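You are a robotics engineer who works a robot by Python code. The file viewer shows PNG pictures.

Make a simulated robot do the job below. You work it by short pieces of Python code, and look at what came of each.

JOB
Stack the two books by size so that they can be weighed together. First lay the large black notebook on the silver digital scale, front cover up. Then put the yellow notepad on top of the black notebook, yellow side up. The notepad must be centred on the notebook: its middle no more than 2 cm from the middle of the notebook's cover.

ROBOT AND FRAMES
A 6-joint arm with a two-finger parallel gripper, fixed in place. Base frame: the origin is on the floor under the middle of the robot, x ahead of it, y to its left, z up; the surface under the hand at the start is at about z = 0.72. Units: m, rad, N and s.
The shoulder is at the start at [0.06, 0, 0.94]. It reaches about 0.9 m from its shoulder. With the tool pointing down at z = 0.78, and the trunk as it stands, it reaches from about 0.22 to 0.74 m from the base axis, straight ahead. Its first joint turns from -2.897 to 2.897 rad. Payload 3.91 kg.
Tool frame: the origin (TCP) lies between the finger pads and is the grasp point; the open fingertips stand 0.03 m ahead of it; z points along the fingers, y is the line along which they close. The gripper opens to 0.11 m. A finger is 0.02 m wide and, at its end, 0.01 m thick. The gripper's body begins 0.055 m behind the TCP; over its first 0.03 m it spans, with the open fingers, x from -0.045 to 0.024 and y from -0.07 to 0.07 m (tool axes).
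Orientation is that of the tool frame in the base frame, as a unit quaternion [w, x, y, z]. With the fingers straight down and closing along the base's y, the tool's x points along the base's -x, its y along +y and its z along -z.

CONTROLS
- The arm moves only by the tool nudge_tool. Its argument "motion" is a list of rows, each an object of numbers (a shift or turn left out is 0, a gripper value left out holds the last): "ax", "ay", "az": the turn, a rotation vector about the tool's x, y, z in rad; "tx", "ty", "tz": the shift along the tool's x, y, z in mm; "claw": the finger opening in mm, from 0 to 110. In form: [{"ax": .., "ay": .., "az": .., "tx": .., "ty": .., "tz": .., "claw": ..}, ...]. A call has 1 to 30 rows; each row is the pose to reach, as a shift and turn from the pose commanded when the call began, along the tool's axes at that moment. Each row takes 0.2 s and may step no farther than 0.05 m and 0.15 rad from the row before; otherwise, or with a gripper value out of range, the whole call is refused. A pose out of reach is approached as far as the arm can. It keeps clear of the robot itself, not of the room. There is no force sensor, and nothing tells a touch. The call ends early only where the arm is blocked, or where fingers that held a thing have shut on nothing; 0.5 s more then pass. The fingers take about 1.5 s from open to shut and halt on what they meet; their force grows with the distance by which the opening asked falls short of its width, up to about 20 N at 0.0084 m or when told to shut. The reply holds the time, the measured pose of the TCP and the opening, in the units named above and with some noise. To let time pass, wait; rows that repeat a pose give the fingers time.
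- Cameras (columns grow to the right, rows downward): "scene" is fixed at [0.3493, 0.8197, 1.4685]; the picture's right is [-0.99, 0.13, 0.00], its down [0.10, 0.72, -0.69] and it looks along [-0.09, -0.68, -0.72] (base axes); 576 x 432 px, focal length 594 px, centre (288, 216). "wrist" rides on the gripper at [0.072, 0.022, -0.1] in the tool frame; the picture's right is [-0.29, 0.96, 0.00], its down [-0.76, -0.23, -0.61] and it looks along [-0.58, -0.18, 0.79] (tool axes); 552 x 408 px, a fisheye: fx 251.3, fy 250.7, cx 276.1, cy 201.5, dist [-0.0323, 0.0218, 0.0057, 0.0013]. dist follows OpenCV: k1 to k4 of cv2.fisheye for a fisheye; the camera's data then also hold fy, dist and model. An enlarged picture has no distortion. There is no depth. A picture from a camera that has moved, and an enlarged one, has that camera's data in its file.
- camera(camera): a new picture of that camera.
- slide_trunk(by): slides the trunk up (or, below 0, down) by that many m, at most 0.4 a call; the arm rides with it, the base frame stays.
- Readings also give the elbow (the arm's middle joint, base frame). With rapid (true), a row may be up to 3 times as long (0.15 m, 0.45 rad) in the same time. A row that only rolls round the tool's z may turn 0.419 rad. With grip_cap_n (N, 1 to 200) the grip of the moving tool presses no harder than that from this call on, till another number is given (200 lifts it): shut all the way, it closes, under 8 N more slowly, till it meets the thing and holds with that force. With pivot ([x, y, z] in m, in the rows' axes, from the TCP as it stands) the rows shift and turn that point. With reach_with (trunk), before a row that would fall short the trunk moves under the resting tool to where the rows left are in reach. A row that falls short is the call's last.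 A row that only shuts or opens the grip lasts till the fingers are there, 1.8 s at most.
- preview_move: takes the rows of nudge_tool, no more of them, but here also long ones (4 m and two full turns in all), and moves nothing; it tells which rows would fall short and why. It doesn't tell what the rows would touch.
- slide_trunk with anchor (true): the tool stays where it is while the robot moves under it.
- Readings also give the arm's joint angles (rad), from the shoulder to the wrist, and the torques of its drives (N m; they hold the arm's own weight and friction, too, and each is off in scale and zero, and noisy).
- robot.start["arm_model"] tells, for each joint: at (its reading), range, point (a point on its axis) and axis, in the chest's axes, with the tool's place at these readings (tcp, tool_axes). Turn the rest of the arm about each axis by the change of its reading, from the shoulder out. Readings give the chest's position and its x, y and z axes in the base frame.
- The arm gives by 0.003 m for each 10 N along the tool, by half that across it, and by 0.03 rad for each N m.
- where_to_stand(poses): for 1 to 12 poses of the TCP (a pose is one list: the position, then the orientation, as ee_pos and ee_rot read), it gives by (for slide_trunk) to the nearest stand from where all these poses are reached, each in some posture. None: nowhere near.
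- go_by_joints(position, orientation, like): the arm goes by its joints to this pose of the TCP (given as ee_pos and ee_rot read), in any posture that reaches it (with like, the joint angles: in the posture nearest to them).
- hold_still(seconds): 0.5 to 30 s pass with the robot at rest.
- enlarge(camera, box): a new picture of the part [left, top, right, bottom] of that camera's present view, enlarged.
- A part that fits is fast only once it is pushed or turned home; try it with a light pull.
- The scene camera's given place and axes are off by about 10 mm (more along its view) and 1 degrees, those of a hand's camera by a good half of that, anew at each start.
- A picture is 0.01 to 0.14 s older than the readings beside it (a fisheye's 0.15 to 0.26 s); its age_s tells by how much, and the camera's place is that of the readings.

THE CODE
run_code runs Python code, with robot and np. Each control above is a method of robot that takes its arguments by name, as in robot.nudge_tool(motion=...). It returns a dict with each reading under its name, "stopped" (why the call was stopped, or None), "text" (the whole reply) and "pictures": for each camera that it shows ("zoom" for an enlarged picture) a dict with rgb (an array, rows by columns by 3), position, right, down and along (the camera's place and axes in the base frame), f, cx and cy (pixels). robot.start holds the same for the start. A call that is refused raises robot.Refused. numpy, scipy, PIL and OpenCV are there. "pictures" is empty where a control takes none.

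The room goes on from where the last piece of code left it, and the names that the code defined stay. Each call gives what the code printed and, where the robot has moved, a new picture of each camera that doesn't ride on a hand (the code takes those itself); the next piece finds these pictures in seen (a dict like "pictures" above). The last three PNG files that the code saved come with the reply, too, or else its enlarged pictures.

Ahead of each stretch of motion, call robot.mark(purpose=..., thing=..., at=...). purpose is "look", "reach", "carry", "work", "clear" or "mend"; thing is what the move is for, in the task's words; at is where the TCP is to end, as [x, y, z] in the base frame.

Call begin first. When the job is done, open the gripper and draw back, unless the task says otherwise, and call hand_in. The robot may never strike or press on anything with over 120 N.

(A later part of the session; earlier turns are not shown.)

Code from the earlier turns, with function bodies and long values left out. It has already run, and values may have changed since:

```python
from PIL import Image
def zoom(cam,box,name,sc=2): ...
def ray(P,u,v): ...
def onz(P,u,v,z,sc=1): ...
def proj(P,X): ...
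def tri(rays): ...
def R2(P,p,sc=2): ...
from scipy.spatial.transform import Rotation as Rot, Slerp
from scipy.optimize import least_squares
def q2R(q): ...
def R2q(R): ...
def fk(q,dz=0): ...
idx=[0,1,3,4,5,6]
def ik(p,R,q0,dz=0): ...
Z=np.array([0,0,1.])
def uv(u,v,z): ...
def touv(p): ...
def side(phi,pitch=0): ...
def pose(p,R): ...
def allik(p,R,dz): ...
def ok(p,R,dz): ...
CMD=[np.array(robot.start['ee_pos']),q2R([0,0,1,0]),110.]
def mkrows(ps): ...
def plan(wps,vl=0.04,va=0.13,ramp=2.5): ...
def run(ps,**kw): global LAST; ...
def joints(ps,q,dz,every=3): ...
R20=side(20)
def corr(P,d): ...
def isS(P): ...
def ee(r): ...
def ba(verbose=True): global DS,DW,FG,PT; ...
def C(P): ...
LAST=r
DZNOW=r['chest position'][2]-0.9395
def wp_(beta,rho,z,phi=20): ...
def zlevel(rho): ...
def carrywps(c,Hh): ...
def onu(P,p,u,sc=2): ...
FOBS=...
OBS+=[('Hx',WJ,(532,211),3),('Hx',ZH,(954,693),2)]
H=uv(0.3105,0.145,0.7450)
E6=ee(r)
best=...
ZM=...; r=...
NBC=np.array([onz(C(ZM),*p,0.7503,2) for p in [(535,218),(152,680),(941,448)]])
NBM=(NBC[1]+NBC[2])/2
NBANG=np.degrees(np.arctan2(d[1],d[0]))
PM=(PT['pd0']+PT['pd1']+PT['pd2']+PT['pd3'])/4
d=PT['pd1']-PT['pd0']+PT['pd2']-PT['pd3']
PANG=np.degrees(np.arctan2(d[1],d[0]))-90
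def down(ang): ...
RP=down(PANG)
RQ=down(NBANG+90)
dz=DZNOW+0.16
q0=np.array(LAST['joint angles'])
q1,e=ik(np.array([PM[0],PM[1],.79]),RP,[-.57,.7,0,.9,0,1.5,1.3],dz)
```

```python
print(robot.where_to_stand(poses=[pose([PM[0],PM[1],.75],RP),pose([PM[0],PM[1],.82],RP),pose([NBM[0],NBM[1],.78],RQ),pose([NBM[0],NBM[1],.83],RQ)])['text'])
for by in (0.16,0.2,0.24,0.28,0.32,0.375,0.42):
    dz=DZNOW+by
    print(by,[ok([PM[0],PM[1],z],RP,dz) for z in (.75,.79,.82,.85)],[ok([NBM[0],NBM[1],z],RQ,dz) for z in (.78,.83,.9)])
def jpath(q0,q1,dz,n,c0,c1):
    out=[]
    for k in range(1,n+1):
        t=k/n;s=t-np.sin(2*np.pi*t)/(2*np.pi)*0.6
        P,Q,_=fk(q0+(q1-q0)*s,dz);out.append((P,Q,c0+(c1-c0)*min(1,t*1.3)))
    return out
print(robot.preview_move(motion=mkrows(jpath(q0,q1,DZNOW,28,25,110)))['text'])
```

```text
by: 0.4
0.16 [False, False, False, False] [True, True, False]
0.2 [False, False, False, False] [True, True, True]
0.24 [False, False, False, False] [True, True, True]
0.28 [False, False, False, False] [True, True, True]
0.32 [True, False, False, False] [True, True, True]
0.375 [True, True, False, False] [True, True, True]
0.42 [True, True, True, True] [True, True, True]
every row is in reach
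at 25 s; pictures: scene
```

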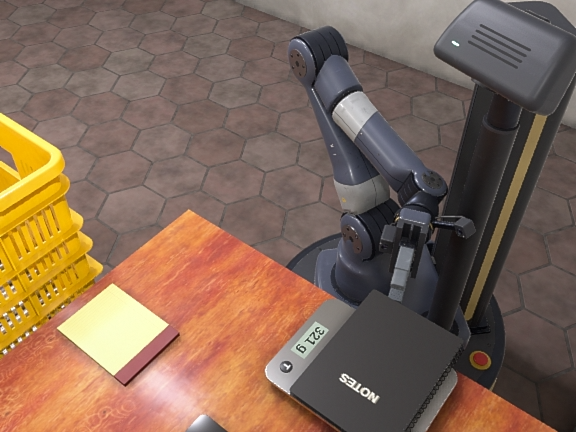

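```python
dz=DZNOW+0.16
q1,e=ik(np.array([PM[0],PM[1],.782]),RP,q1,dz)
def bez(x,s):
    c1=np.zeros(7);c2=np.zeros(7);c1[idx]=x[:6];c2[idx]=x[6:]
    return (1-s)**3*q0+3*(1-s)**2*s*c1+3*(1-s)*s*s*c2+s**3*q1
def cost(x):
    Q=np.array([bez(x,s) for s in np.linspace(0,1,15)]);F=[fk(q,dz) for q in Q];P=np.array([f[0] for f in F]);RR=Rot.from_matrix([f[1] for f in F])
    return np.r_[np.diff(P,axis=0).ravel(),0.1*(RR[:-1].inv()*RR[1:]).as_rotvec().ravel(),0.12*np.diff(Q,axis=0).ravel(),0.5*np.maximum(0,0.83-P[:-2,2])]
x=least_squares(cost,np.r_[(q0+(q1-q0)/3)[idx],(q0+2*(q1-q0)/3)[idx]],max_nfev=15).x
def bpath(dz_,n=22):
    out=[];P0,Q0,_=fk(q0,dz_)
    for k in range(1,n+1):
        t=k/n;s=t-np.sin(2*np.pi*t)/(2*np.pi)*0.7
        P,Q,_=fk(bez(x,s),dz_);out.append((P,Q,26+84*min(1,t*1.3)))
    return out
ps=bpath(DZNOW)
for k,(P,Q,c) in enumerate(ps[::2]): print(touv(P+0.16*Z).round(3),touv(Q[:,2]).round(2))
P=np.array([p[0] for p in ps]);RR=Rot.from_matrix([p[1] for p in ps]);ms=np.linalg.norm(np.diff(P,axis=0),axis=1).max();ma=(RR[:-1].inv()*RR[1:]).magnitude().max();print(ms,ma)
pv=robot.preview_move(motion=mkrows(ps))['text'];print(pv)
print(np.array([bez(x,s) for s in np.linspace(0,1,8)]).round(2))
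if 'every row' in pv and ms<0.049 and ma<0.148 and P[:,2].min()+0.16>0.775:
    robot.mark(purpose='reach',thing='yellow notepad',at=[float(PM[0]),float(PM[1]),0.751])
    r=robot.slide_trunk(by=0.16);print(r['text']);LAST=r
    d=r['chest position'][2]-0.5646;DZNOW+=d;CMD[0]=CMD[0]+d*Z
    ps=bpath(DZNOW);ps[-1]=(np.array([PM[0],PM[1],.782]),RP,110)
    pv=robot.preview_move(motion=mkrows(ps))['text'];print(pv)
    if 'every row' in pv:
        r=run(ps);E8=ee(r)
        W8=robot.camera(camera='wrist')['pictures']['wrist']
        Image.fromarray(W8['rgb']).resize((1104,816),Image.LANCZOS).save('w8.png')
        WM=zoom('wrist',[140,10,400,270],'wm.png')
        ZN=zoom('scene',[30,262,200,392],'zn.png')
```

```text
[0.273 0.124 0.903] [0.94 0.33 0.  ]
[0.29  0.116 0.899] [ 0.95  0.31 -0.01]
[0.316 0.103 0.891] [ 0.96  0.28 -0.05]
[0.355 0.083 0.879] [ 0.96  0.25 -0.14]
[0.402 0.055 0.864] [ 0.92  0.24 -0.31]
[0.452 0.015 0.849] [ 0.81  0.24 -0.53]
[ 0.497 -0.034  0.835] [ 0.63  0.21 -0.75]
[ 0.534 -0.083  0.82 ] [ 0.42  0.16 -0.9 ]
[ 0.561 -0.119  0.806] [ 0.23  0.09 -0.97]
[ 0.578 -0.139  0.794] [ 0.1   0.04 -0.99]
[ 0.587 -0.15   0.785] [ 0.03  0.01 -1.  ]
0.0344003722936258 0.14508004823216158
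every row is in reach
[[-2.05 -0.53  0.    2.37  1.37 -0.95  0.33]
 [-1.56 -0.45  0.    2.35  1.16 -0.56  0.51]
 [-1.18 -0.34  0.    2.25  0.95 -0.19  0.67]
 [-0.91 -0.2   0.    2.08  0.74  0.18  0.83]
 [-0.73 -0.02  0.    1.85  0.55  0.53  0.98]
 [-0.63  0.2   0.    1.56  0.36  0.88  1.11]
 [-0.58  0.45  0.    1.21  0.17  1.23  1.24]
 [-0.58  0.74  0.    0.83 -0.    1.58  1.36]]
time: 27.1
ee_pos: [0.1012, 0.2791, 0.9018]
ee_rot: [0.158, 0.155, 0.69, 0.689]
gripper_width: 0.025
joint angles: [-2.044, -0.531, 0.0, 2.375, 1.367, -0.949, 0.337]
joint torques: [0.32, 3.23, 0.34, -7.33, -0.79, -0.4, -0.01]
elbow: [0.1545, -0.1866, 1.022]
trunk travel left (down, up): [-0.165, 0.425]
chest position: [-0.0003, -0.0002, 0.7244]
chest axes: [[1.0, 0.0, 0.0001], [0.0, 1.0, -0.0003], [-0.0001, 0.0003, 1.0]]
every row is in reach
time: 33.0
ee_pos: [0.529, 0.3032, 0.7813]
ee_rot: [0.003, 0.384, 0.923, -0.001]
gripper_width: 0.11
joint angles: [-0.574, 0.733, 0.0, 0.831, -0.003, 1.574, 1.361]
joint torques: [0.54, -19.04, 0.23, -6.52, 0.05, -0.14, -0.04]
elbow: [0.2459, 0.1214, 1.0157]
joints allow a turn about the tool's z of: [1.571, -4.363]
trunk travel left (down, up): [-0.165, 0.425]
chest position: [0.0001, 0.0019, 0.724]
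chest axes: [[1.0, 0.0, -0.0008], [0.0, 1.0, -0.0011], [0.0008, 0.0011, 1.0]]
stopped None err mm [ 0.0361  0.1168 -0.7   ] rot [-0.0005 -0.0063 -0.0002]
wm.png (552, 552, 3) {'position': array([0.4941, 0.3688, 0.8806]), 'right': array([0.8833, 0.4688, 0.0033]), 'down': array([ 0.3692, -0.7   ,  0.6112]), 'along': array([ 0.2888, -0.5388, -0.7914]), 'f': 367.2, 'cx': 292.3, 'cy': 424.0, 'age_s': 0.227}
zn.png (432, 576, 3) {'position': array([0.3493, 0.8197, 1.4685]), 'right': array([-0.9912,  0.1323,  0.    ]), 'down': array([ 0.0957,  0.7169, -0.6905]), 'along': array([-0.0913, -0.6845, -0.7233]), 'f': 1972.1, 'cx': 862.9, 'cy': -152.9, 'age_s': 0.1}
at 33 s; pictures: scene, w8.png, wm.png, zn.png
```

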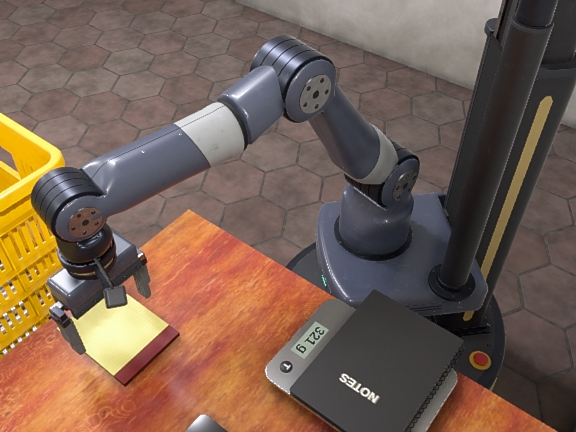

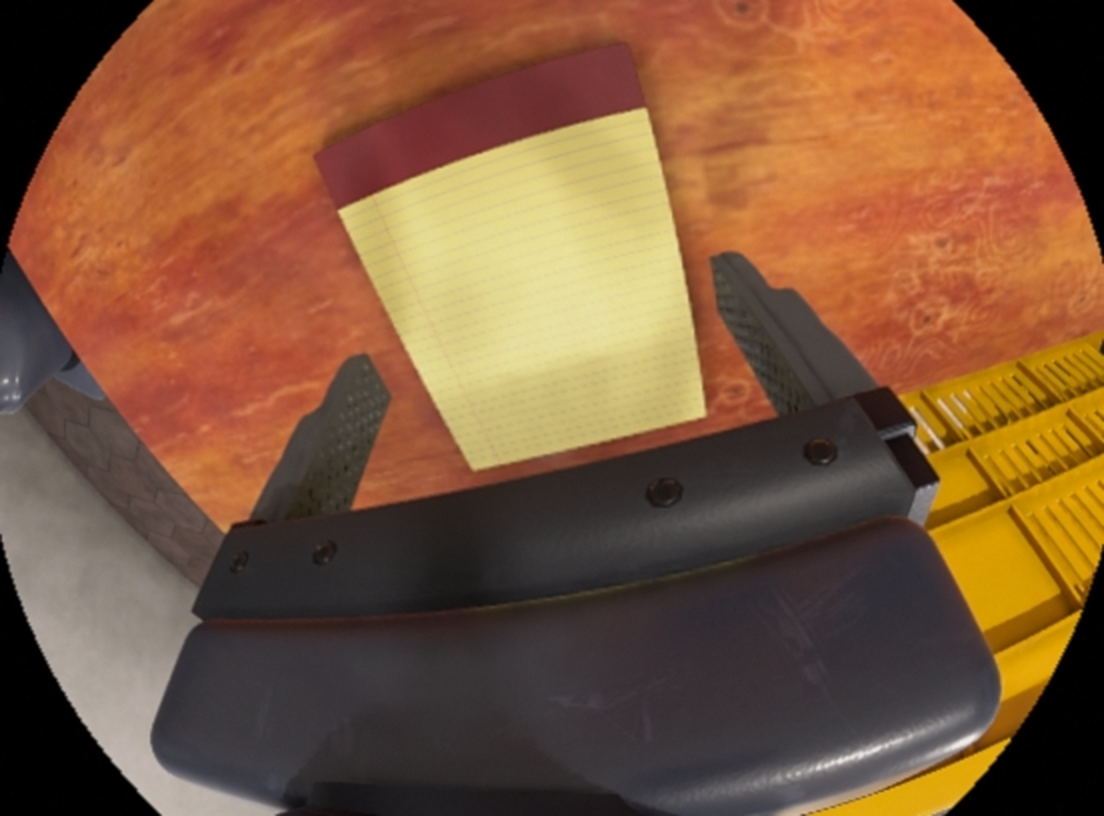

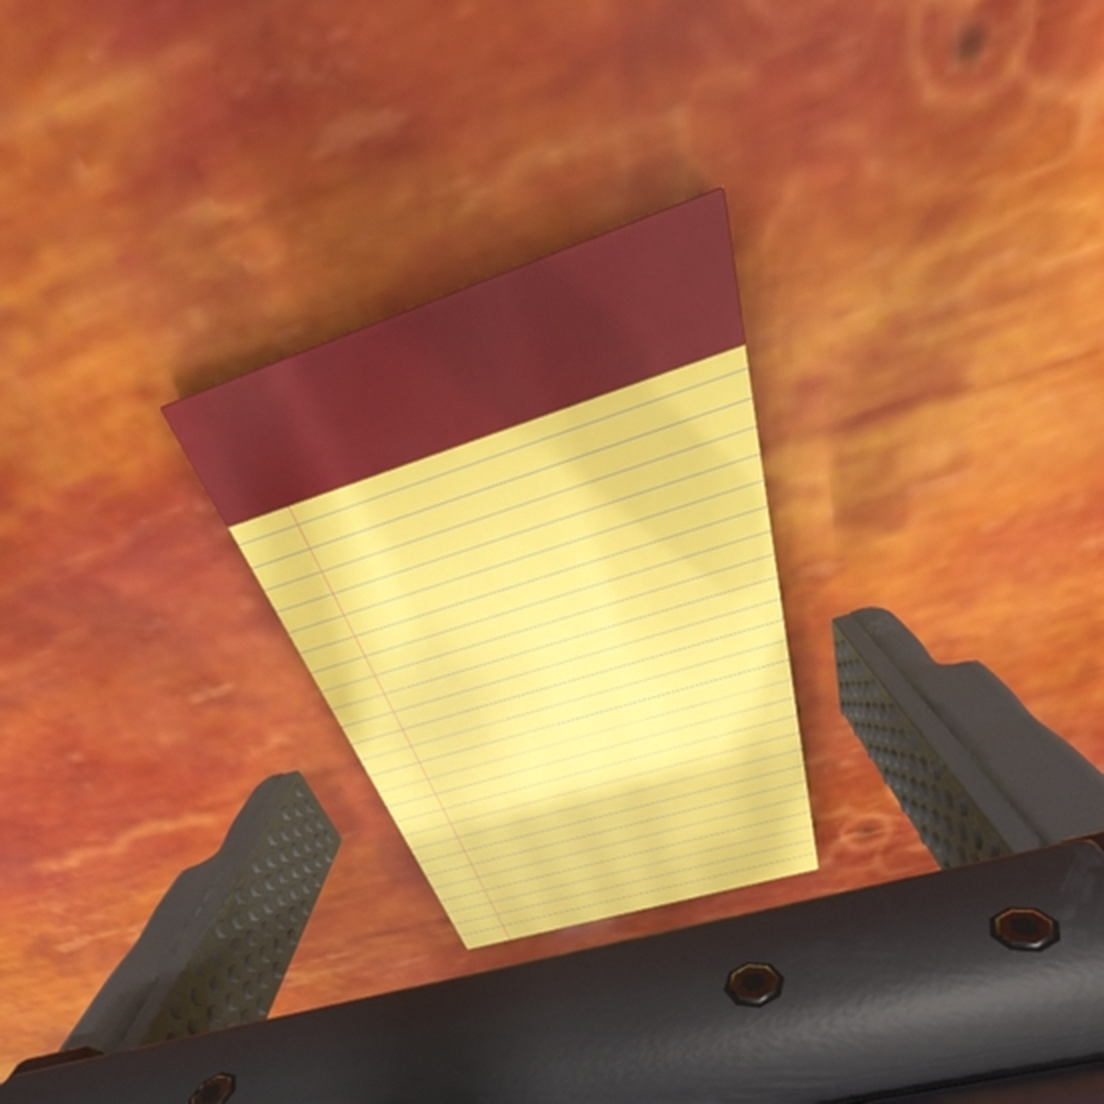

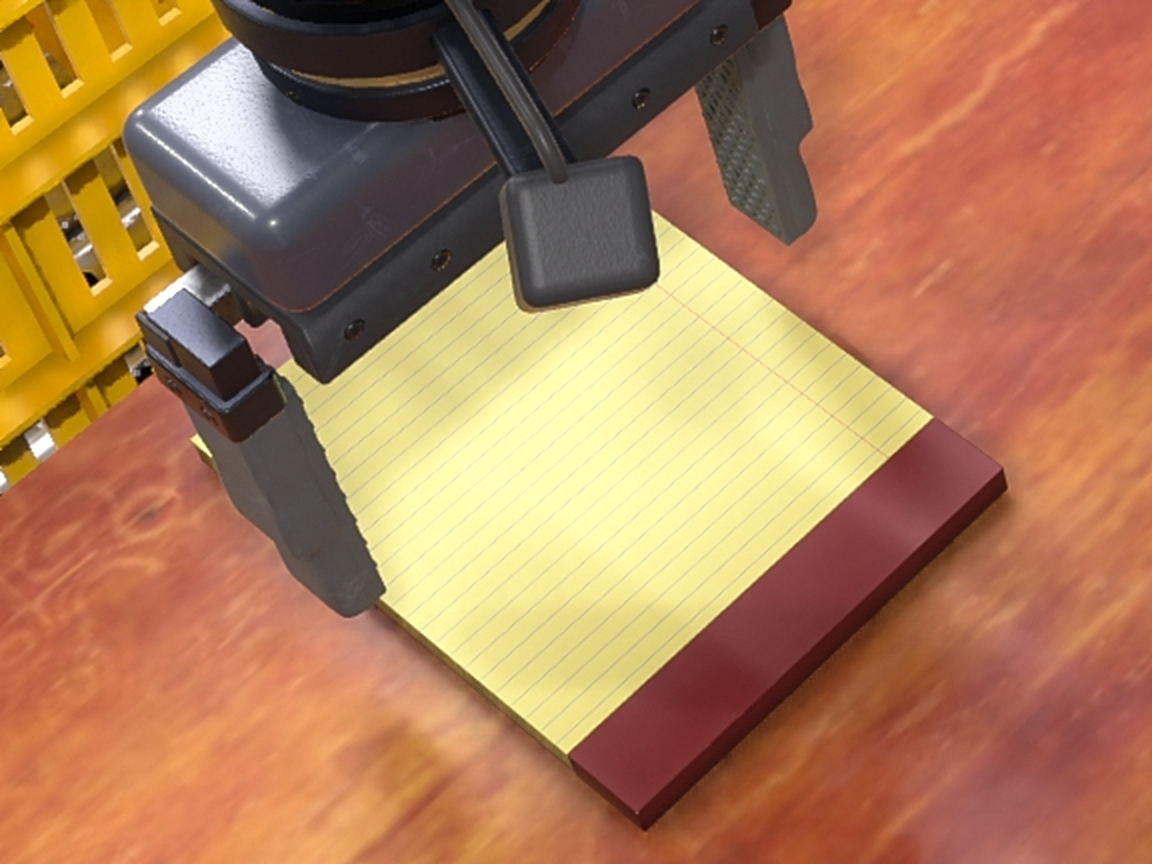

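```python
pm={'pd0':(469,949),'pd1':(161,408),'pd2':(723,186),'pd3':(818,868),'pdb1':(229,527),'pdb2':(745,345)}
OBS+=[(k,WM,p,2) for k,p in pm.items()]
FOBS+=[(E8,1,-1,WM,(298,770),2),(E8,-1,-1,WM,(342,839),2),(E8,1,1,WM,(833,618),2),(E8,-1,1,WM,(839,705),2),(E8,1,-1,ZN,(786,246),2),(E8,-1,-1,ZN,(729,203),2),(E8,1,1,ZN,(386,592),2)]
ba()
PM=(PT['pd0']+PT['pd1']+PT['pd2']+PT['pd3'])/4;print(PM,touv(PM),touv(E8[0]))
for z in (.725,.7265,.728):
    X={k:E8[1].T@(onz(C(WM),*p,z,2)-E8[0]) for k,p in pm.items()}
    print(z,{k:(v*1000).round(1) for k,v in X.items()})
def ontool(P,p,E,zt):
    o,d=R2(C(P),p);o=E[1].T@(o-E[0]);d=E[1].T@d;return (o+d*(zt-o[2])/d[2])*1000
for p in [(298,770),(342,839),(833,618),(839,705)]: print(ontool(WM,p,E8,.03+FG[2]))
```

```text
cost 59.11274808996482 104 DS [ 0.0091  0.0001  0.002   0.012  -0.0065 -0.0056] DW [ 0.0039  0.0019 -0.0042 -0.0019  0.0031  0.0016] FG [-0.0003  0.001  -0.0009]
Hx [0.1106 0.4735 0.7389] uv [0.4103 0.261  0.7389] [0.0006 0.0007 0.0006]
N [0.4251 0.2015 0.7318] uv [ 0.4446 -0.1535  0.7318] [0.0003 0.0005 0.0005]
T [0.2902 0.4007 0.7409] uv [0.4877 0.0833 0.7409] [0.0005 0.0007 0.0009]
ds0 [0.2813 0.3742 0.7387] uv [0.4628 0.0706 0.7387] [0.0004 0.0006 0.0006]
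nb0 [0.5403 0.1786 0.7315] uv [ 0.511  -0.2504  0.7315] [0.0009 0.0011 0.0007]
nb1 [0.392  0.0281 0.7314] uv [ 0.2997 -0.2541  0.7314] [0.0008 0.0011 0.0006]
nb2 [0.2883 0.1329 0.7314] uv [ 0.2989 -0.1068  0.7314] [0.0007 0.0012 0.0006]
nb3 [0.4352 0.2827 0.7315] uv [ 0.5087 -0.1025  0.7315] [0.0007 0.0009 0.0006]
pd0 [0.543  0.2135 0.7269] uv [ 0.5374 -0.2274  0.7269] [0.0004 0.0005 0.0006]
pd1 [0.4384 0.3186 0.7274] uv [ 0.5362 -0.0791  0.7274] [0.0003 0.0004 0.0006]
pd1b [0.4386 0.3183 0.7197] uv [ 0.536  -0.0795  0.7197] [0.0003 0.0005 0.0006]
pd2 [0.5126 0.3929 0.7271] uv [ 0.6411 -0.0779  0.7271] [0.0003 0.0004 0.0007]
pd3 [0.6172 0.2879 0.7268] uv [ 0.6425 -0.2261  0.7268] [0.0004 0.0005 0.0006]
pdb1 [0.4536 0.303  0.7271] uv [ 0.5361 -0.1009  0.7271] [0.0003 0.0004 0.0006]
pdb2 [0.528  0.3772 0.727 ] uv [ 0.6412 -0.0999  0.727 ] [0.0003 0.0004 0.0006]
[(27, 'nb2', array([-2. , -0.7])), (44, 'F', array([-0.3, -2. ])), (45, 'F', array([-0.3, -2.7])), (46, 'F', array([-0.5, -2.4])), (47, 'F', array([-2.9, -0.4])), (53, 'F', array([-0.1,  1.6])), (54, 'F', array([-1.9, -1.1])), (56, 'F', array([1.6, 1.7])), (58, 'F', array([ 2.4, -0. ])), (59, 'F', array([-0.8,  2.1])), (62, 'F', array([-0.9,  1.5])), (64, 'F', array([1.6, 3.3])), (65, 'F', array([ 1.7, -0.1]))]
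[0.5278 0.3032 0.7271] [ 0.5893 -0.1526  0.7271] [ 0.5901 -0.1535  0.7813]
0.725 {'pd0': array([-75. , -54.9,  56.7]), 'pd1': array([ 75.7, -55.2,  55.8]), 'pd2': array([75.9, 51.5, 55.8]), 'pd3': array([-74.1,  51.5,  56.8]), 'pdb1': array([ 53.6, -55.1,  55.9]), 'pdb2': array([53.6, 51.5, 56. ])}
0.7265 {'pd0': array([-73.7, -54.2,  55.2]), 'pd1': array([ 75.7, -54.4,  54.3]), 'pd2': array([75.9, 51.3, 54.3]), 'pd3': array([-72.7,  51.3,  55.3]), 'pdb1': array([ 53.8, -54.3,  54.4]), 'pdb2': array([53.8, 51.2, 54.5])}
0.728 {'pd0': array([-72.3, -53.4,  53.7]), 'pd1': array([ 75.6, -53.7,  52.8]), 'pd2': array([75.8, 51. , 52.8]), 'pd3': array([-71.4,  51.1,  53.8]), 'pdb1': array([ 53.9, -53.6,  52.9]), 'pdb2': array([53.9, 51. , 53. ])}
[  9.9859 -55.3032  29.093 ]
[ -9.0625 -55.1882  29.093 ]
[10.2112 55.9448 29.093 ]
[-8.0654 55.4596 29.093 ]
at 33 s; pictures: none, as the robot has not moved
```

```python
GP=E8[0]+E8[1]@[0.0014,-0.0017,0];GP[2]=0.7508
robot.mark(purpose='reach',thing='yellow notepad',at=[float(x) for x in GP])
r=run(plan([(GP+0.009*Z,RP,110)],vl=0.01,ramp=1.5));E9=ee(r)
WN=zoom('wrist',[140,10,400,270],'wn.png')
ZO=zoom('scene',[30,262,200,392],'zo.png')
```

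```text
time: 34.1
ee_pos: [0.5269, 0.3032, 0.7593]
ee_rot: [0.003, 0.384, 0.923, -0.001]
gripper_width: 0.11
joint angles: [-0.576, 0.735, 0.0, 0.892, -0.003, 1.511, 1.363]
joint torques: [0.37, -18.59, 0.31, -6.68, 0.05, -0.09, 0.0]
elbow: [0.2464, 0.1202, 1.0132]
joints allow a turn about the tool's z of: [1.571, -4.363]
trunk travel left (down, up): [-0.165, 0.425]
chest position: [0.0001, 0.002, 0.724]
chest axes: [[1.0, 0.0, -0.0008], [0.0, 1.0, -0.0012], [0.0008, 0.0012, 1.0]]
stopped None err mm [ 0.0927  0.2053 -0.5   ] rot [-0.0005 -0.0063 -0.0002]
wn.png (552, 552, 3) {'position': array([0.4912, 0.3694, 0.8604]), 'right': array([0.8828, 0.4698, 0.003 ]), 'down': array([ 0.3704, -0.6998,  0.6109]), 'along': array([ 0.289 , -0.5382, -0.7917]), 'f': 367.2, 'cx': 292.3, 'cy': 424.0, 'age_s': 0.219}
zo.png (432, 576, 3) {'position': array([0.3493, 0.8197, 1.4685]), 'right': array([-0.9912,  0.1323,  0.    ]), 'down': array([ 0.0957,  0.7169, -0.6905]), 'along': array([-0.0913, -0.6845, -0.7233]), 'f': 1972.1, 'cx': 862.9, 'cy': -152.9, 'age_s': 0.092}
at 34 s; pictures: scene, wn.png, zo.png
```

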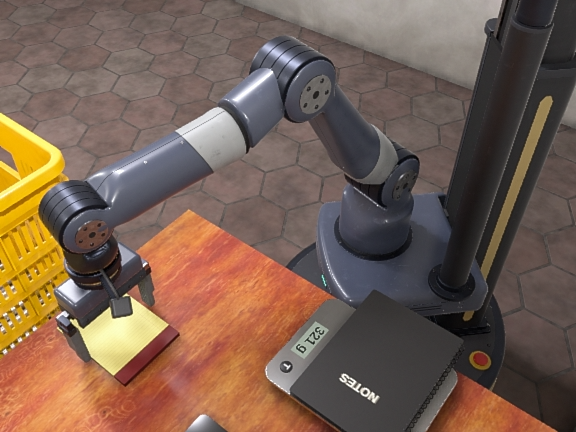

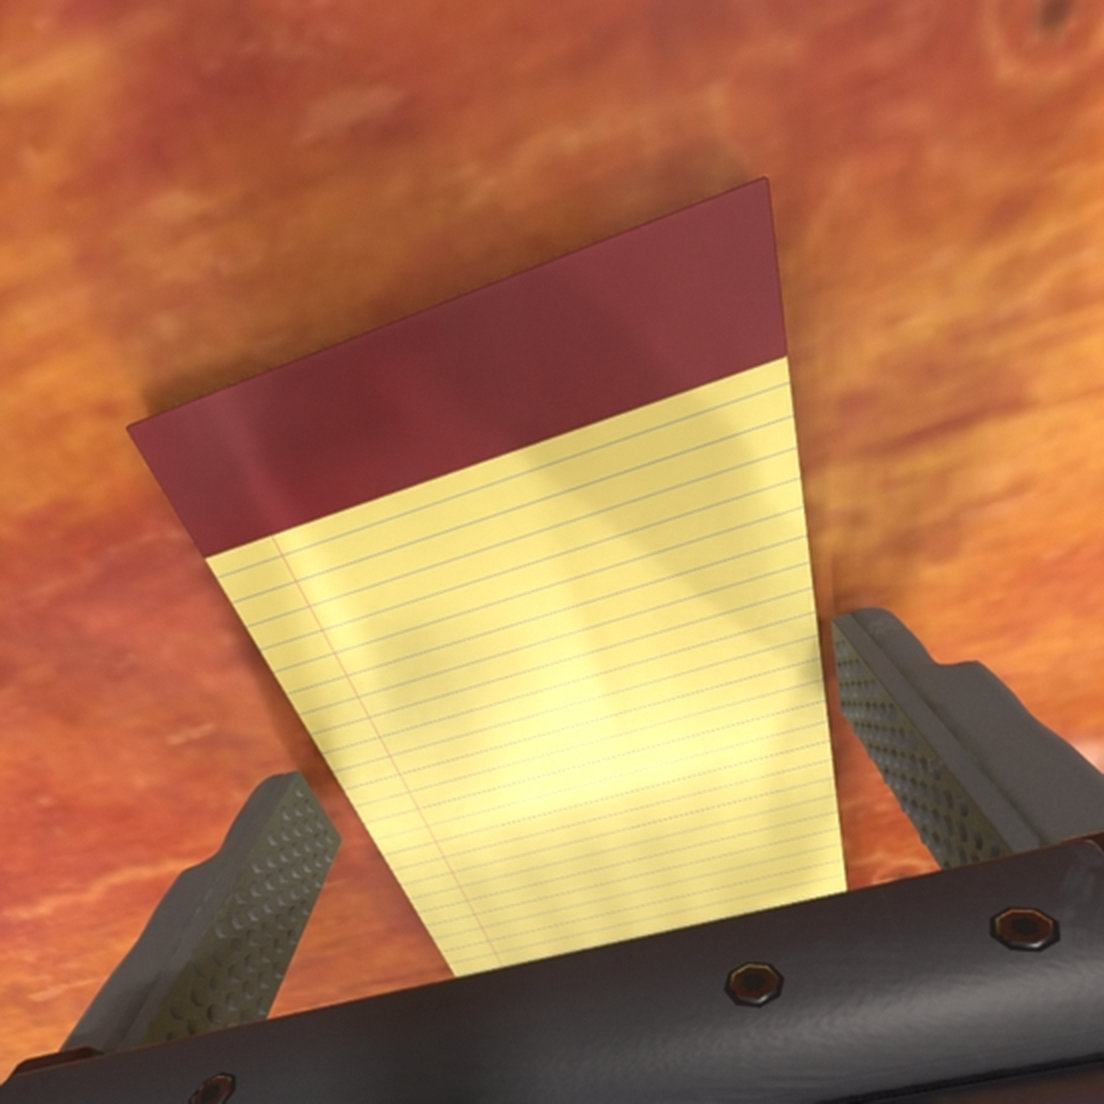

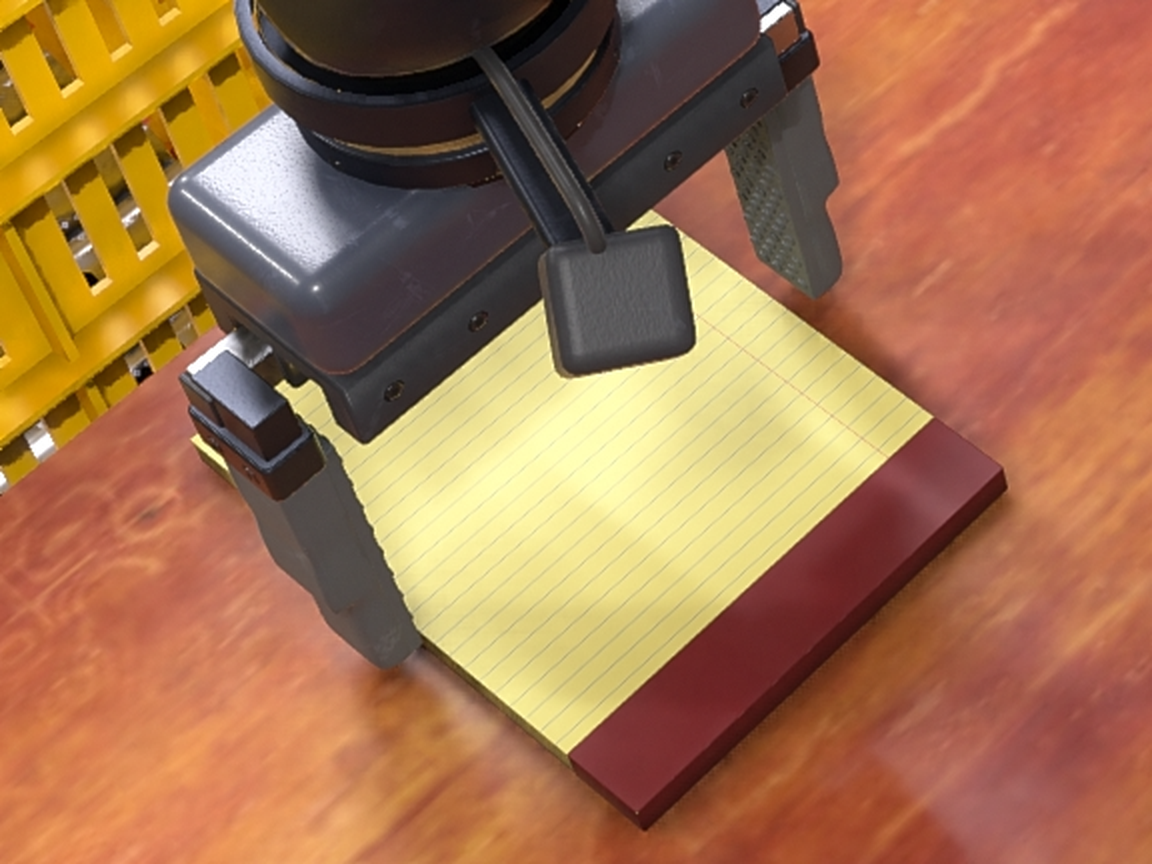

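```python
pn={'pd1':(126,427),'pd2':(768,176),'pdb1':(206,558),'pdb2':(787,356),'l':(456,976),'r':(846,890)}
for zt in (.029,.031,.033,.035):
    print(zt,{k:ontool(WN,p,E9,zt).round(1)[:2] for k,p in pn.items()})
# scene: height of the tips from the pad's own frame
ax=PT['pd2']-PT['pd1'];ax[2]=0;ax/=np.linalg.norm(ax)
for p,off in (((813,300),-.056),((421,643),.056)):
    o,d=R2(C(ZO),p);X=o+d*((PM@ax+off)-o@ax)/(d@ax);print(touv(X-PM))
```

```text
0.029 {'pd1': array([ 75.2, -49.8]), 'pd2': array([75.4, 53.3]), 'pdb1': array([ 53.9, -49.4]), 'pdb2': array([54.1, 53.2]), 'l': array([-59. , -49.1]), 'r': array([-58.6,  53.1])}
0.031 {'pd1': array([ 75.3, -50.9]), 'pd2': array([75.5, 53.8]), 'pdb1': array([ 53.6, -50.6]), 'pdb2': array([53.8, 53.6]), 'l': array([-60.9, -50.2]), 'r': array([-60.5,  53.5])}
0.033 {'pd1': array([ 75.3, -52. ]), 'pd2': array([75.5, 54.2]), 'pdb1': array([ 53.4, -51.7]), 'pdb2': array([53.6, 54. ]), 'l': array([-62.8, -51.3]), 'r': array([-62.4,  53.9])}
0.035 {'pd1': array([ 75.4, -53.1]), 'pd2': array([75.6, 54.6]), 'pdb1': array([ 53.1, -52.8]), 'pdb2': array([53.3, 54.4]), 'l': array([-64.8, -52.4]), 'r': array([-64.3,  54.4])}
[-0.0561  0.0101  0.0051]
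[0.0559 0.0126 0.0072]
at 34 s; pictures: none, as the robot has not moved
```

```python
GP=CMD[0]+RP[:,1]*0.001-0.0095*Z
robot.mark(purpose='reach',thing='yellow notepad',at=[float(x) for x in GP])
r=run(plan([(GP+0.0065*Z,RP,110),(GP,RP,110)],vl=0.004,ramp=1));E10=ee(r)
WO=zoom('wrist',[140,10,400,270],'wo.png')
ZP=zoom('scene',[30,262,200,392],'zp.png')
```

```text
time: 35.1
ee_pos: [0.5271, 0.303, 0.7505]
ee_rot: [0.003, 0.384, 0.923, -0.001]
gripper_width: 0.11
joint angles: [-0.578, 0.74, 0.0, 0.913, -0.003, 1.485, 1.365]
joint torques: [0.53, -17.92, 0.41, -6.11, -0.01, -0.21, -0.07]
elbow: [0.2466, 0.1212, 1.014]
joints allow a turn about the tool's z of: [1.571, -4.363]
trunk travel left (down, up): [-0.165, 0.425]
chest position: [0.0, 0.0019, 0.7241]
chest axes: [[1.0, 0.0, -0.0007], [0.0, 1.0, -0.0012], [0.0007, 0.0012, 1.0]]
stopped None err mm [-0.4168 -0.6994  0.2   ] rot [-0.0005 -0.0063 -0.0002]
wo.png (552, 552, 3) {'position': array([0.4909, 0.3699, 0.8501]), 'right': array([0.8823, 0.4706, 0.002 ]), 'down': array([ 0.3716, -0.6993,  0.6106]), 'along': array([ 0.2887, -0.5381, -0.792 ]), 'f': 367.2, 'cx': 292.3, 'cy': 424.0, 'age_s': 0.221}
zp.png (432, 576, 3) {'position': array([0.3493, 0.8197, 1.4685]), 'right': array([-0.9912,  0.1323,  0.    ]), 'down': array([ 0.0957,  0.7169, -0.6905]), 'along': array([-0.0913, -0.6845, -0.7233]), 'f': 1972.1, 'cx': 862.9, 'cy': -152.9, 'age_s': 0.094}
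at 35 s; pictures: scene, wo.png, zp.png
```

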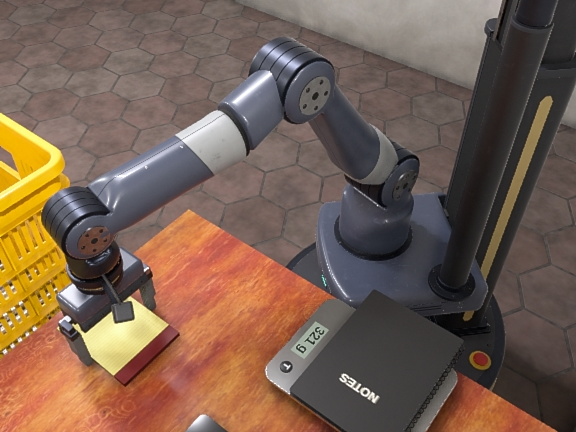

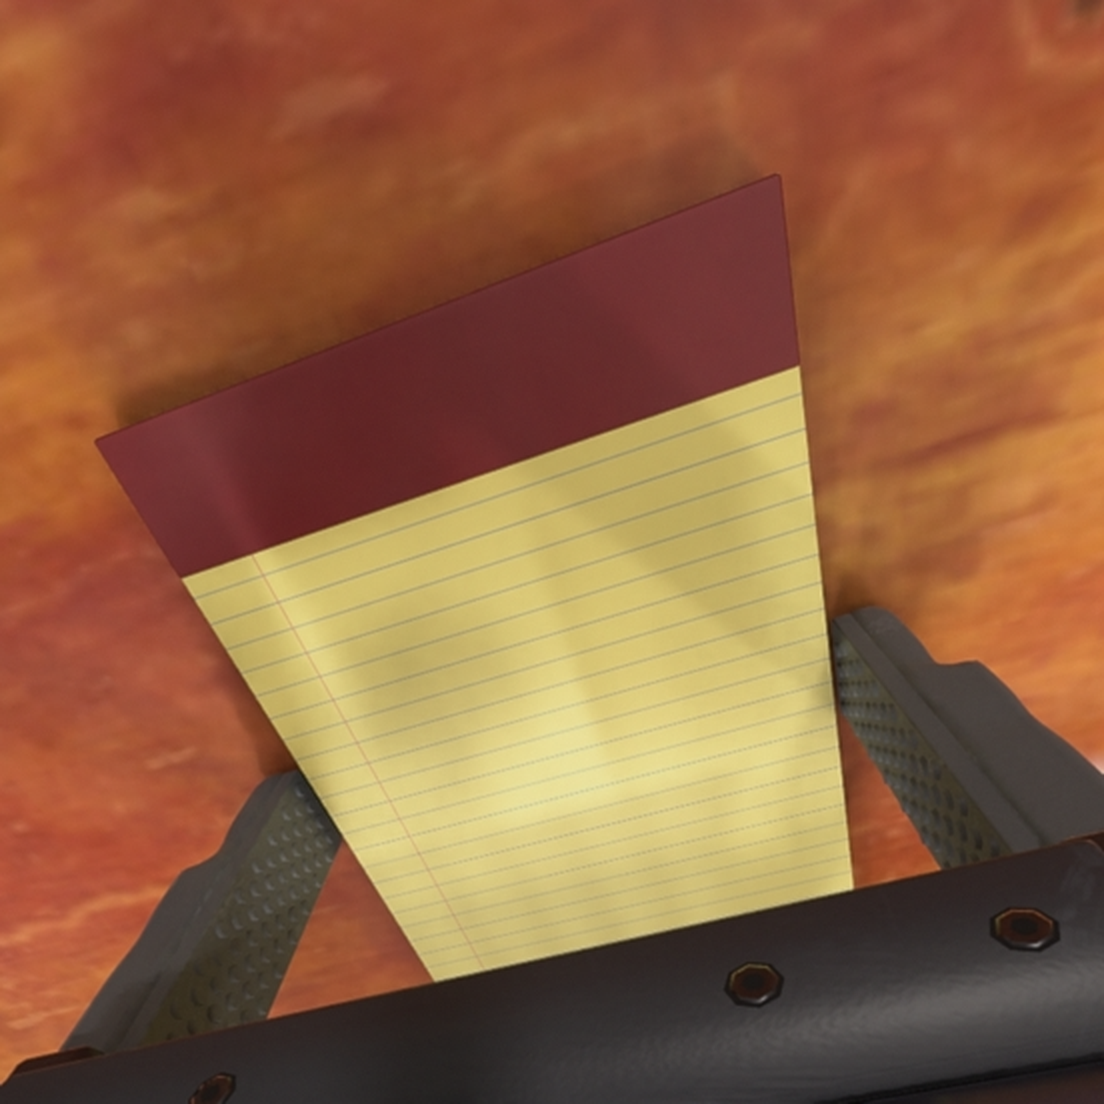

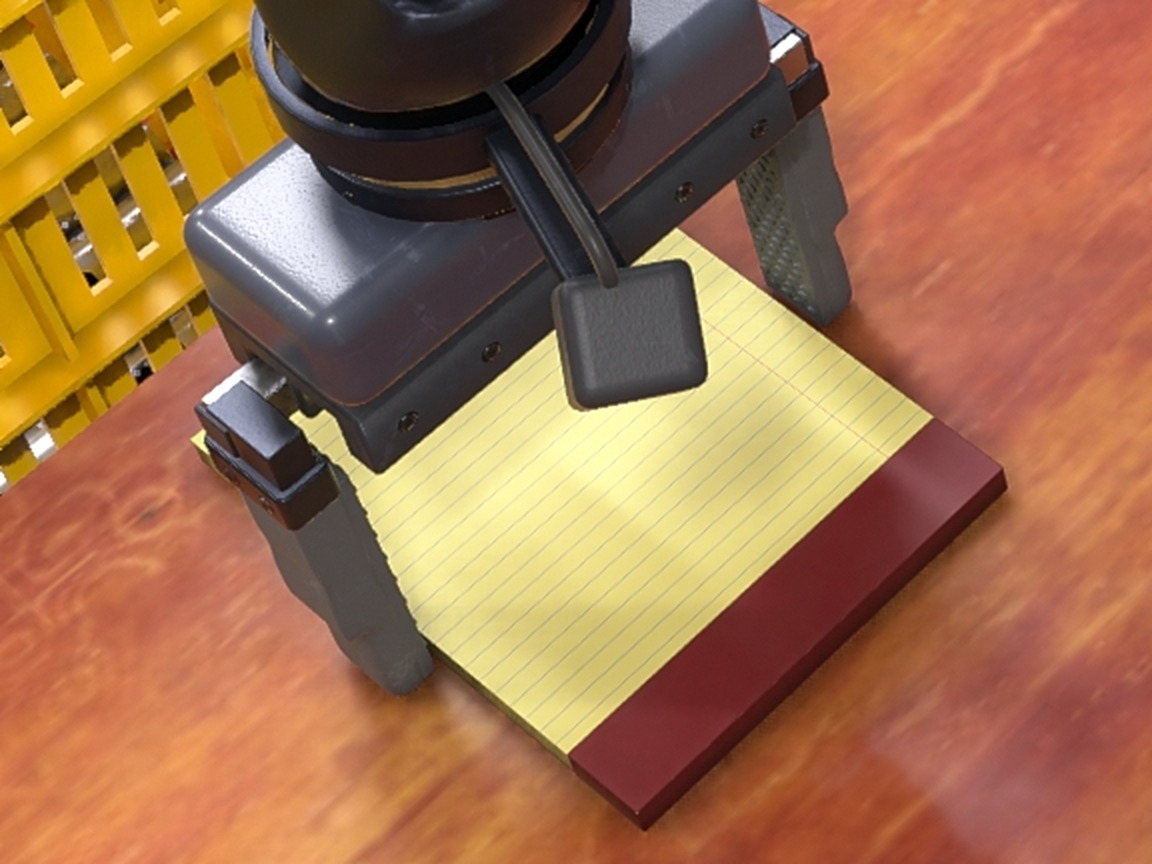

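```python
r=run([(CMD[0],RP,90)])
if 0.099<r['gripper_width']<0.108:
    QP=np.array([NBM[0],NBM[1],0.7815])-RQ[:,0]*0.0012
    robot.mark(purpose='carry',thing='yellow notepad',at=[float(x) for x in QP])
    r=run(plan([(GP+0.035*Z,RP,90)],vl=0.016,ramp=1.5));E11=ee(r)
    WP=zoom('wrist',[140,10,400,270],'wp.png')
    ZQ=zoom('scene',[30,252,200,382],'zq.png')
```

```text
time: 35.7
ee_pos: [0.5273, 0.3029, 0.7505]
ee_rot: [0.002, 0.384, 0.923, -0.001]
gripper_width: 0.1045
joint angles: [-0.578, 0.742, 0.0, 0.911, -0.003, 1.489, 1.365]
joint torques: [0.64, -17.29, 0.14, -6.12, -0.12, -0.03, 0.04]
elbow: [0.2466, 0.1212, 1.014]
joints allow a turn about the tool's z of: [1.571, -4.363]
trunk travel left (down, up): [-0.165, 0.425]
chest position: [0.0, 0.0019, 0.7241]
chest axes: [[1.0, 0.0, -0.0007], [0.0, 1.0, -0.0011], [0.0007, 0.0011, 1.0]]
stopped None err mm [-0.2168 -0.7994  0.2   ] rot [ 0.0003 -0.0045 -0.0002]
time: 36.9
ee_pos: [0.5285, 0.3038, 0.7848]
ee_rot: [0.003, 0.384, 0.923, -0.002]
gripper_width: 0.1045
joint angles: [-0.578, 0.73, 0.0, 0.826, -0.003, 1.585, 1.365]
joint torques: [-0.05, -18.87, 0.12, -6.73, 0.03, -0.06, 0.02]
elbow: [0.2444, 0.1195, 1.0191]
joints allow a turn about the tool's z of: [1.571, -4.363]
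trunk travel left (down, up): [-0.165, 0.425]
chest position: [0.0001, 0.0019, 0.724]
chest axes: [[1.0, 0.0, -0.0008], [0.0, 1.0, -0.0012], [0.0008, 0.0012, 1.0]]
stopped None err mm [ 0.9832  0.1006 -0.5   ] rot [ 0.0014 -0.0071 -0.0002]
wp.png (552, 552, 3) {'position': array([0.4922, 0.3702, 0.8844]), 'right': array([0.8829, 0.4695, 0.0021]), 'down': array([ 0.3703, -0.6993,  0.6115]), 'along': array([ 0.2885, -0.5391, -0.7913]), 'f': 367.2, 'cx': 292.3, 'cy': 424.0, 'age_s': 0.212}
zq.png (432, 576, 3) {'position': array([0.3493, 0.8197, 1.4685]), 'right': array([-0.9912,  0.1323,  0.    ]), 'down': array([ 0.0957,  0.7169, -0.6905]), 'along': array([-0.0913, -0.6845, -0.7233]), 'f': 1972.1, 'cx': 862.9, 'cy': -119.6, 'age_s': 0.085}
at 37 s; pictures: scene, wp.png, zq.png
```

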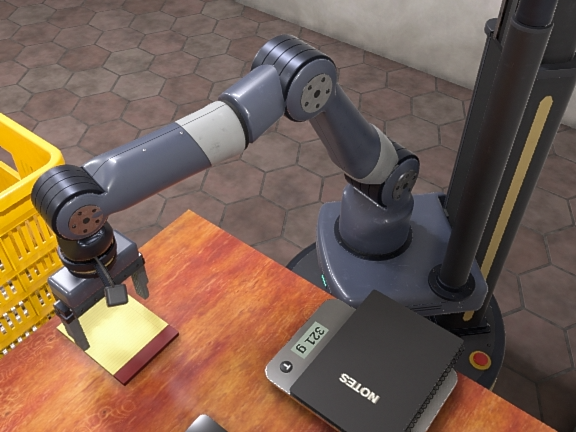

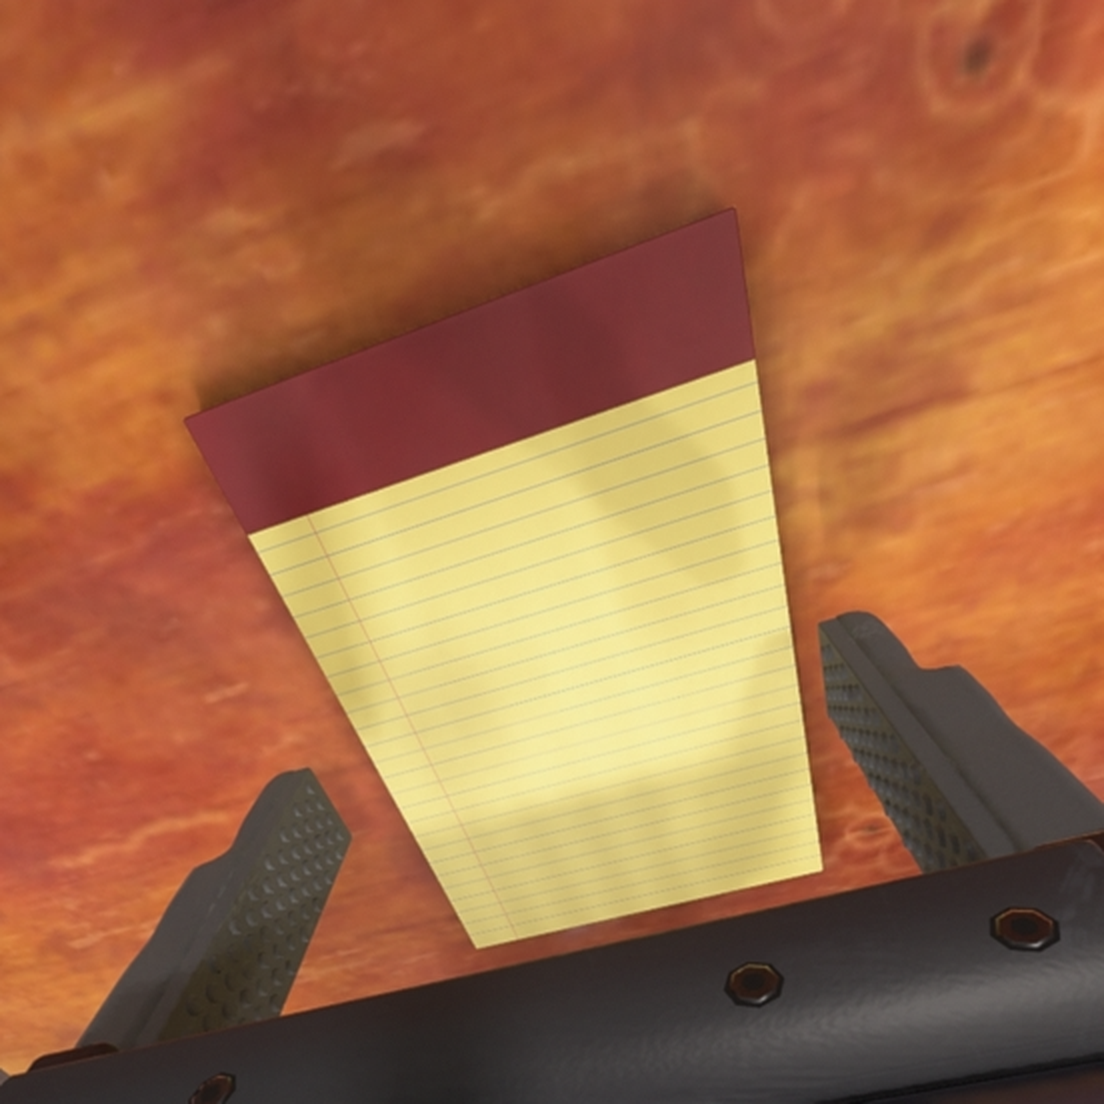

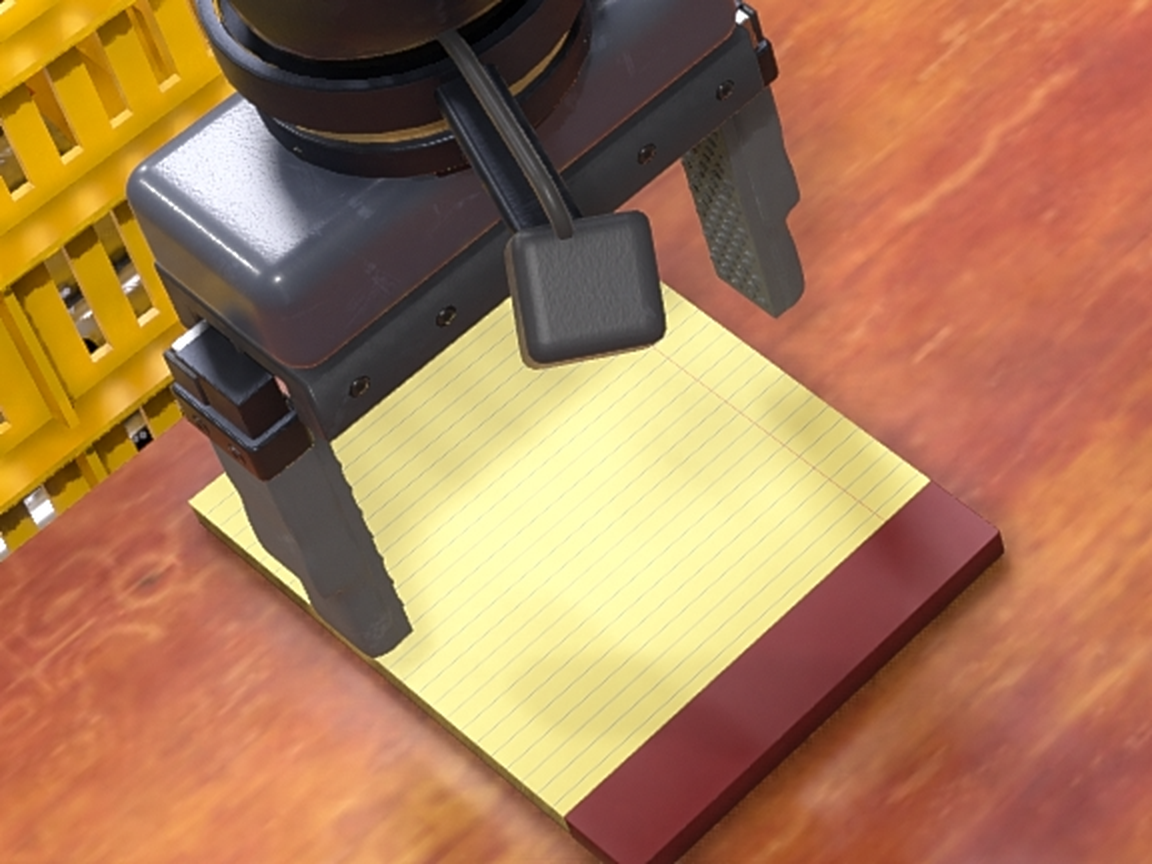

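```python
import time
time.sleep(1.0)
WQ=zoom('wrist',[140,10,400,270],'wq.png')
ZR=zoom('scene',[30,262,200,392],'zr.png')
po={'pd1':(94,440),'pd2':(780,173),'pdb1':(182,578),'pdb2':(799,366),'l':(436,981),'r':(853,888)}
for zt in (.021,.023,.025,.027):
    print(zt,{k:ontool(WO,p,E10,zt).round(1)[:2] for k,p in po.items()})
pp={'pd0':(477,948),'pd1':(184,419),'pd2':(735,207),'pd3':(822,870),'pdb1':(248,535),'pdb2':(755,359)}
for k in pp: print(k,touv(onz(C(WP),*pp[k],.727,2)),touv(onz(C(WM),*pm[k],.727,2)))
```

```text
wq.png (552, 552, 3) {'position': array([0.4922, 0.3703, 0.8843]), 'right': array([0.8829, 0.4695, 0.0021]), 'down': array([ 0.3704, -0.6993,  0.6115]), 'along': array([ 0.2885, -0.5391, -0.7913]), 'f': 367.2, 'cx': 292.3, 'cy': 424.0, 'age_s': 0.212}
zr.png (432, 576, 3) {'position': array([0.3493, 0.8197, 1.4685]), 'right': array([-0.9912,  0.1323,  0.    ]), 'down': array([ 0.0957,  0.7169, -0.6905]), 'along': array([-0.0913, -0.6845, -0.7233]), 'f': 1972.1, 'cx': 862.9, 'cy': -152.9, 'age_s': 0.085}
0.021 {'pd1': array([ 75.8, -50.2]), 'pd2': array([75.9, 52.9]), 'pdb1': array([ 54.3, -49.9]), 'pdb2': array([54.6, 52.8]), 'l': array([-49.1, -49.2]), 'r': array([-48.2,  52.9])}
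0.023 {'pd1': array([ 75.8, -51.4]), 'pd2': array([76. , 53.3]), 'pdb1': array([ 54. , -51.1]), 'pdb2': array([54.3, 53.2]), 'l': array([-51.1, -50.4]), 'r': array([-50.1,  53.3])}
0.025 {'pd1': array([ 75.9, -52.6]), 'pd2': array([76. , 53.8]), 'pdb1': array([ 53.7, -52.3]), 'pdb2': array([54. , 53.7]), 'l': array([-53. , -51.6]), 'r': array([-52.1,  53.7])}
0.027 {'pd1': array([ 75.9, -53.8]), 'pd2': array([76.1, 54.2]), 'pdb1': array([ 53.5, -53.5]), 'pdb2': array([53.7, 54.1]), 'l': array([-54.9, -52.8]), 'r': array([-54. ,  54.2])}
pd0 [ 0.5369 -0.229   0.727 ] [ 0.5367 -0.2274  0.727 ]
pd1 [ 0.536 -0.079  0.727] [ 0.5354 -0.0786  0.727 ]
pd2 [ 0.6423 -0.0783  0.727 ] [ 0.6407 -0.0776  0.727 ]
pd3 [ 0.6431 -0.2278  0.727 ] [ 0.6419 -0.2257  0.727 ]
pdb1 [ 0.5361 -0.1011  0.727 ] [ 0.5356 -0.1004  0.727 ]
pdb2 [ 0.6424 -0.1003  0.727 ] [ 0.6409 -0.0996  0.727 ]
at 37 s; pictures: wq.png, zr.png
```

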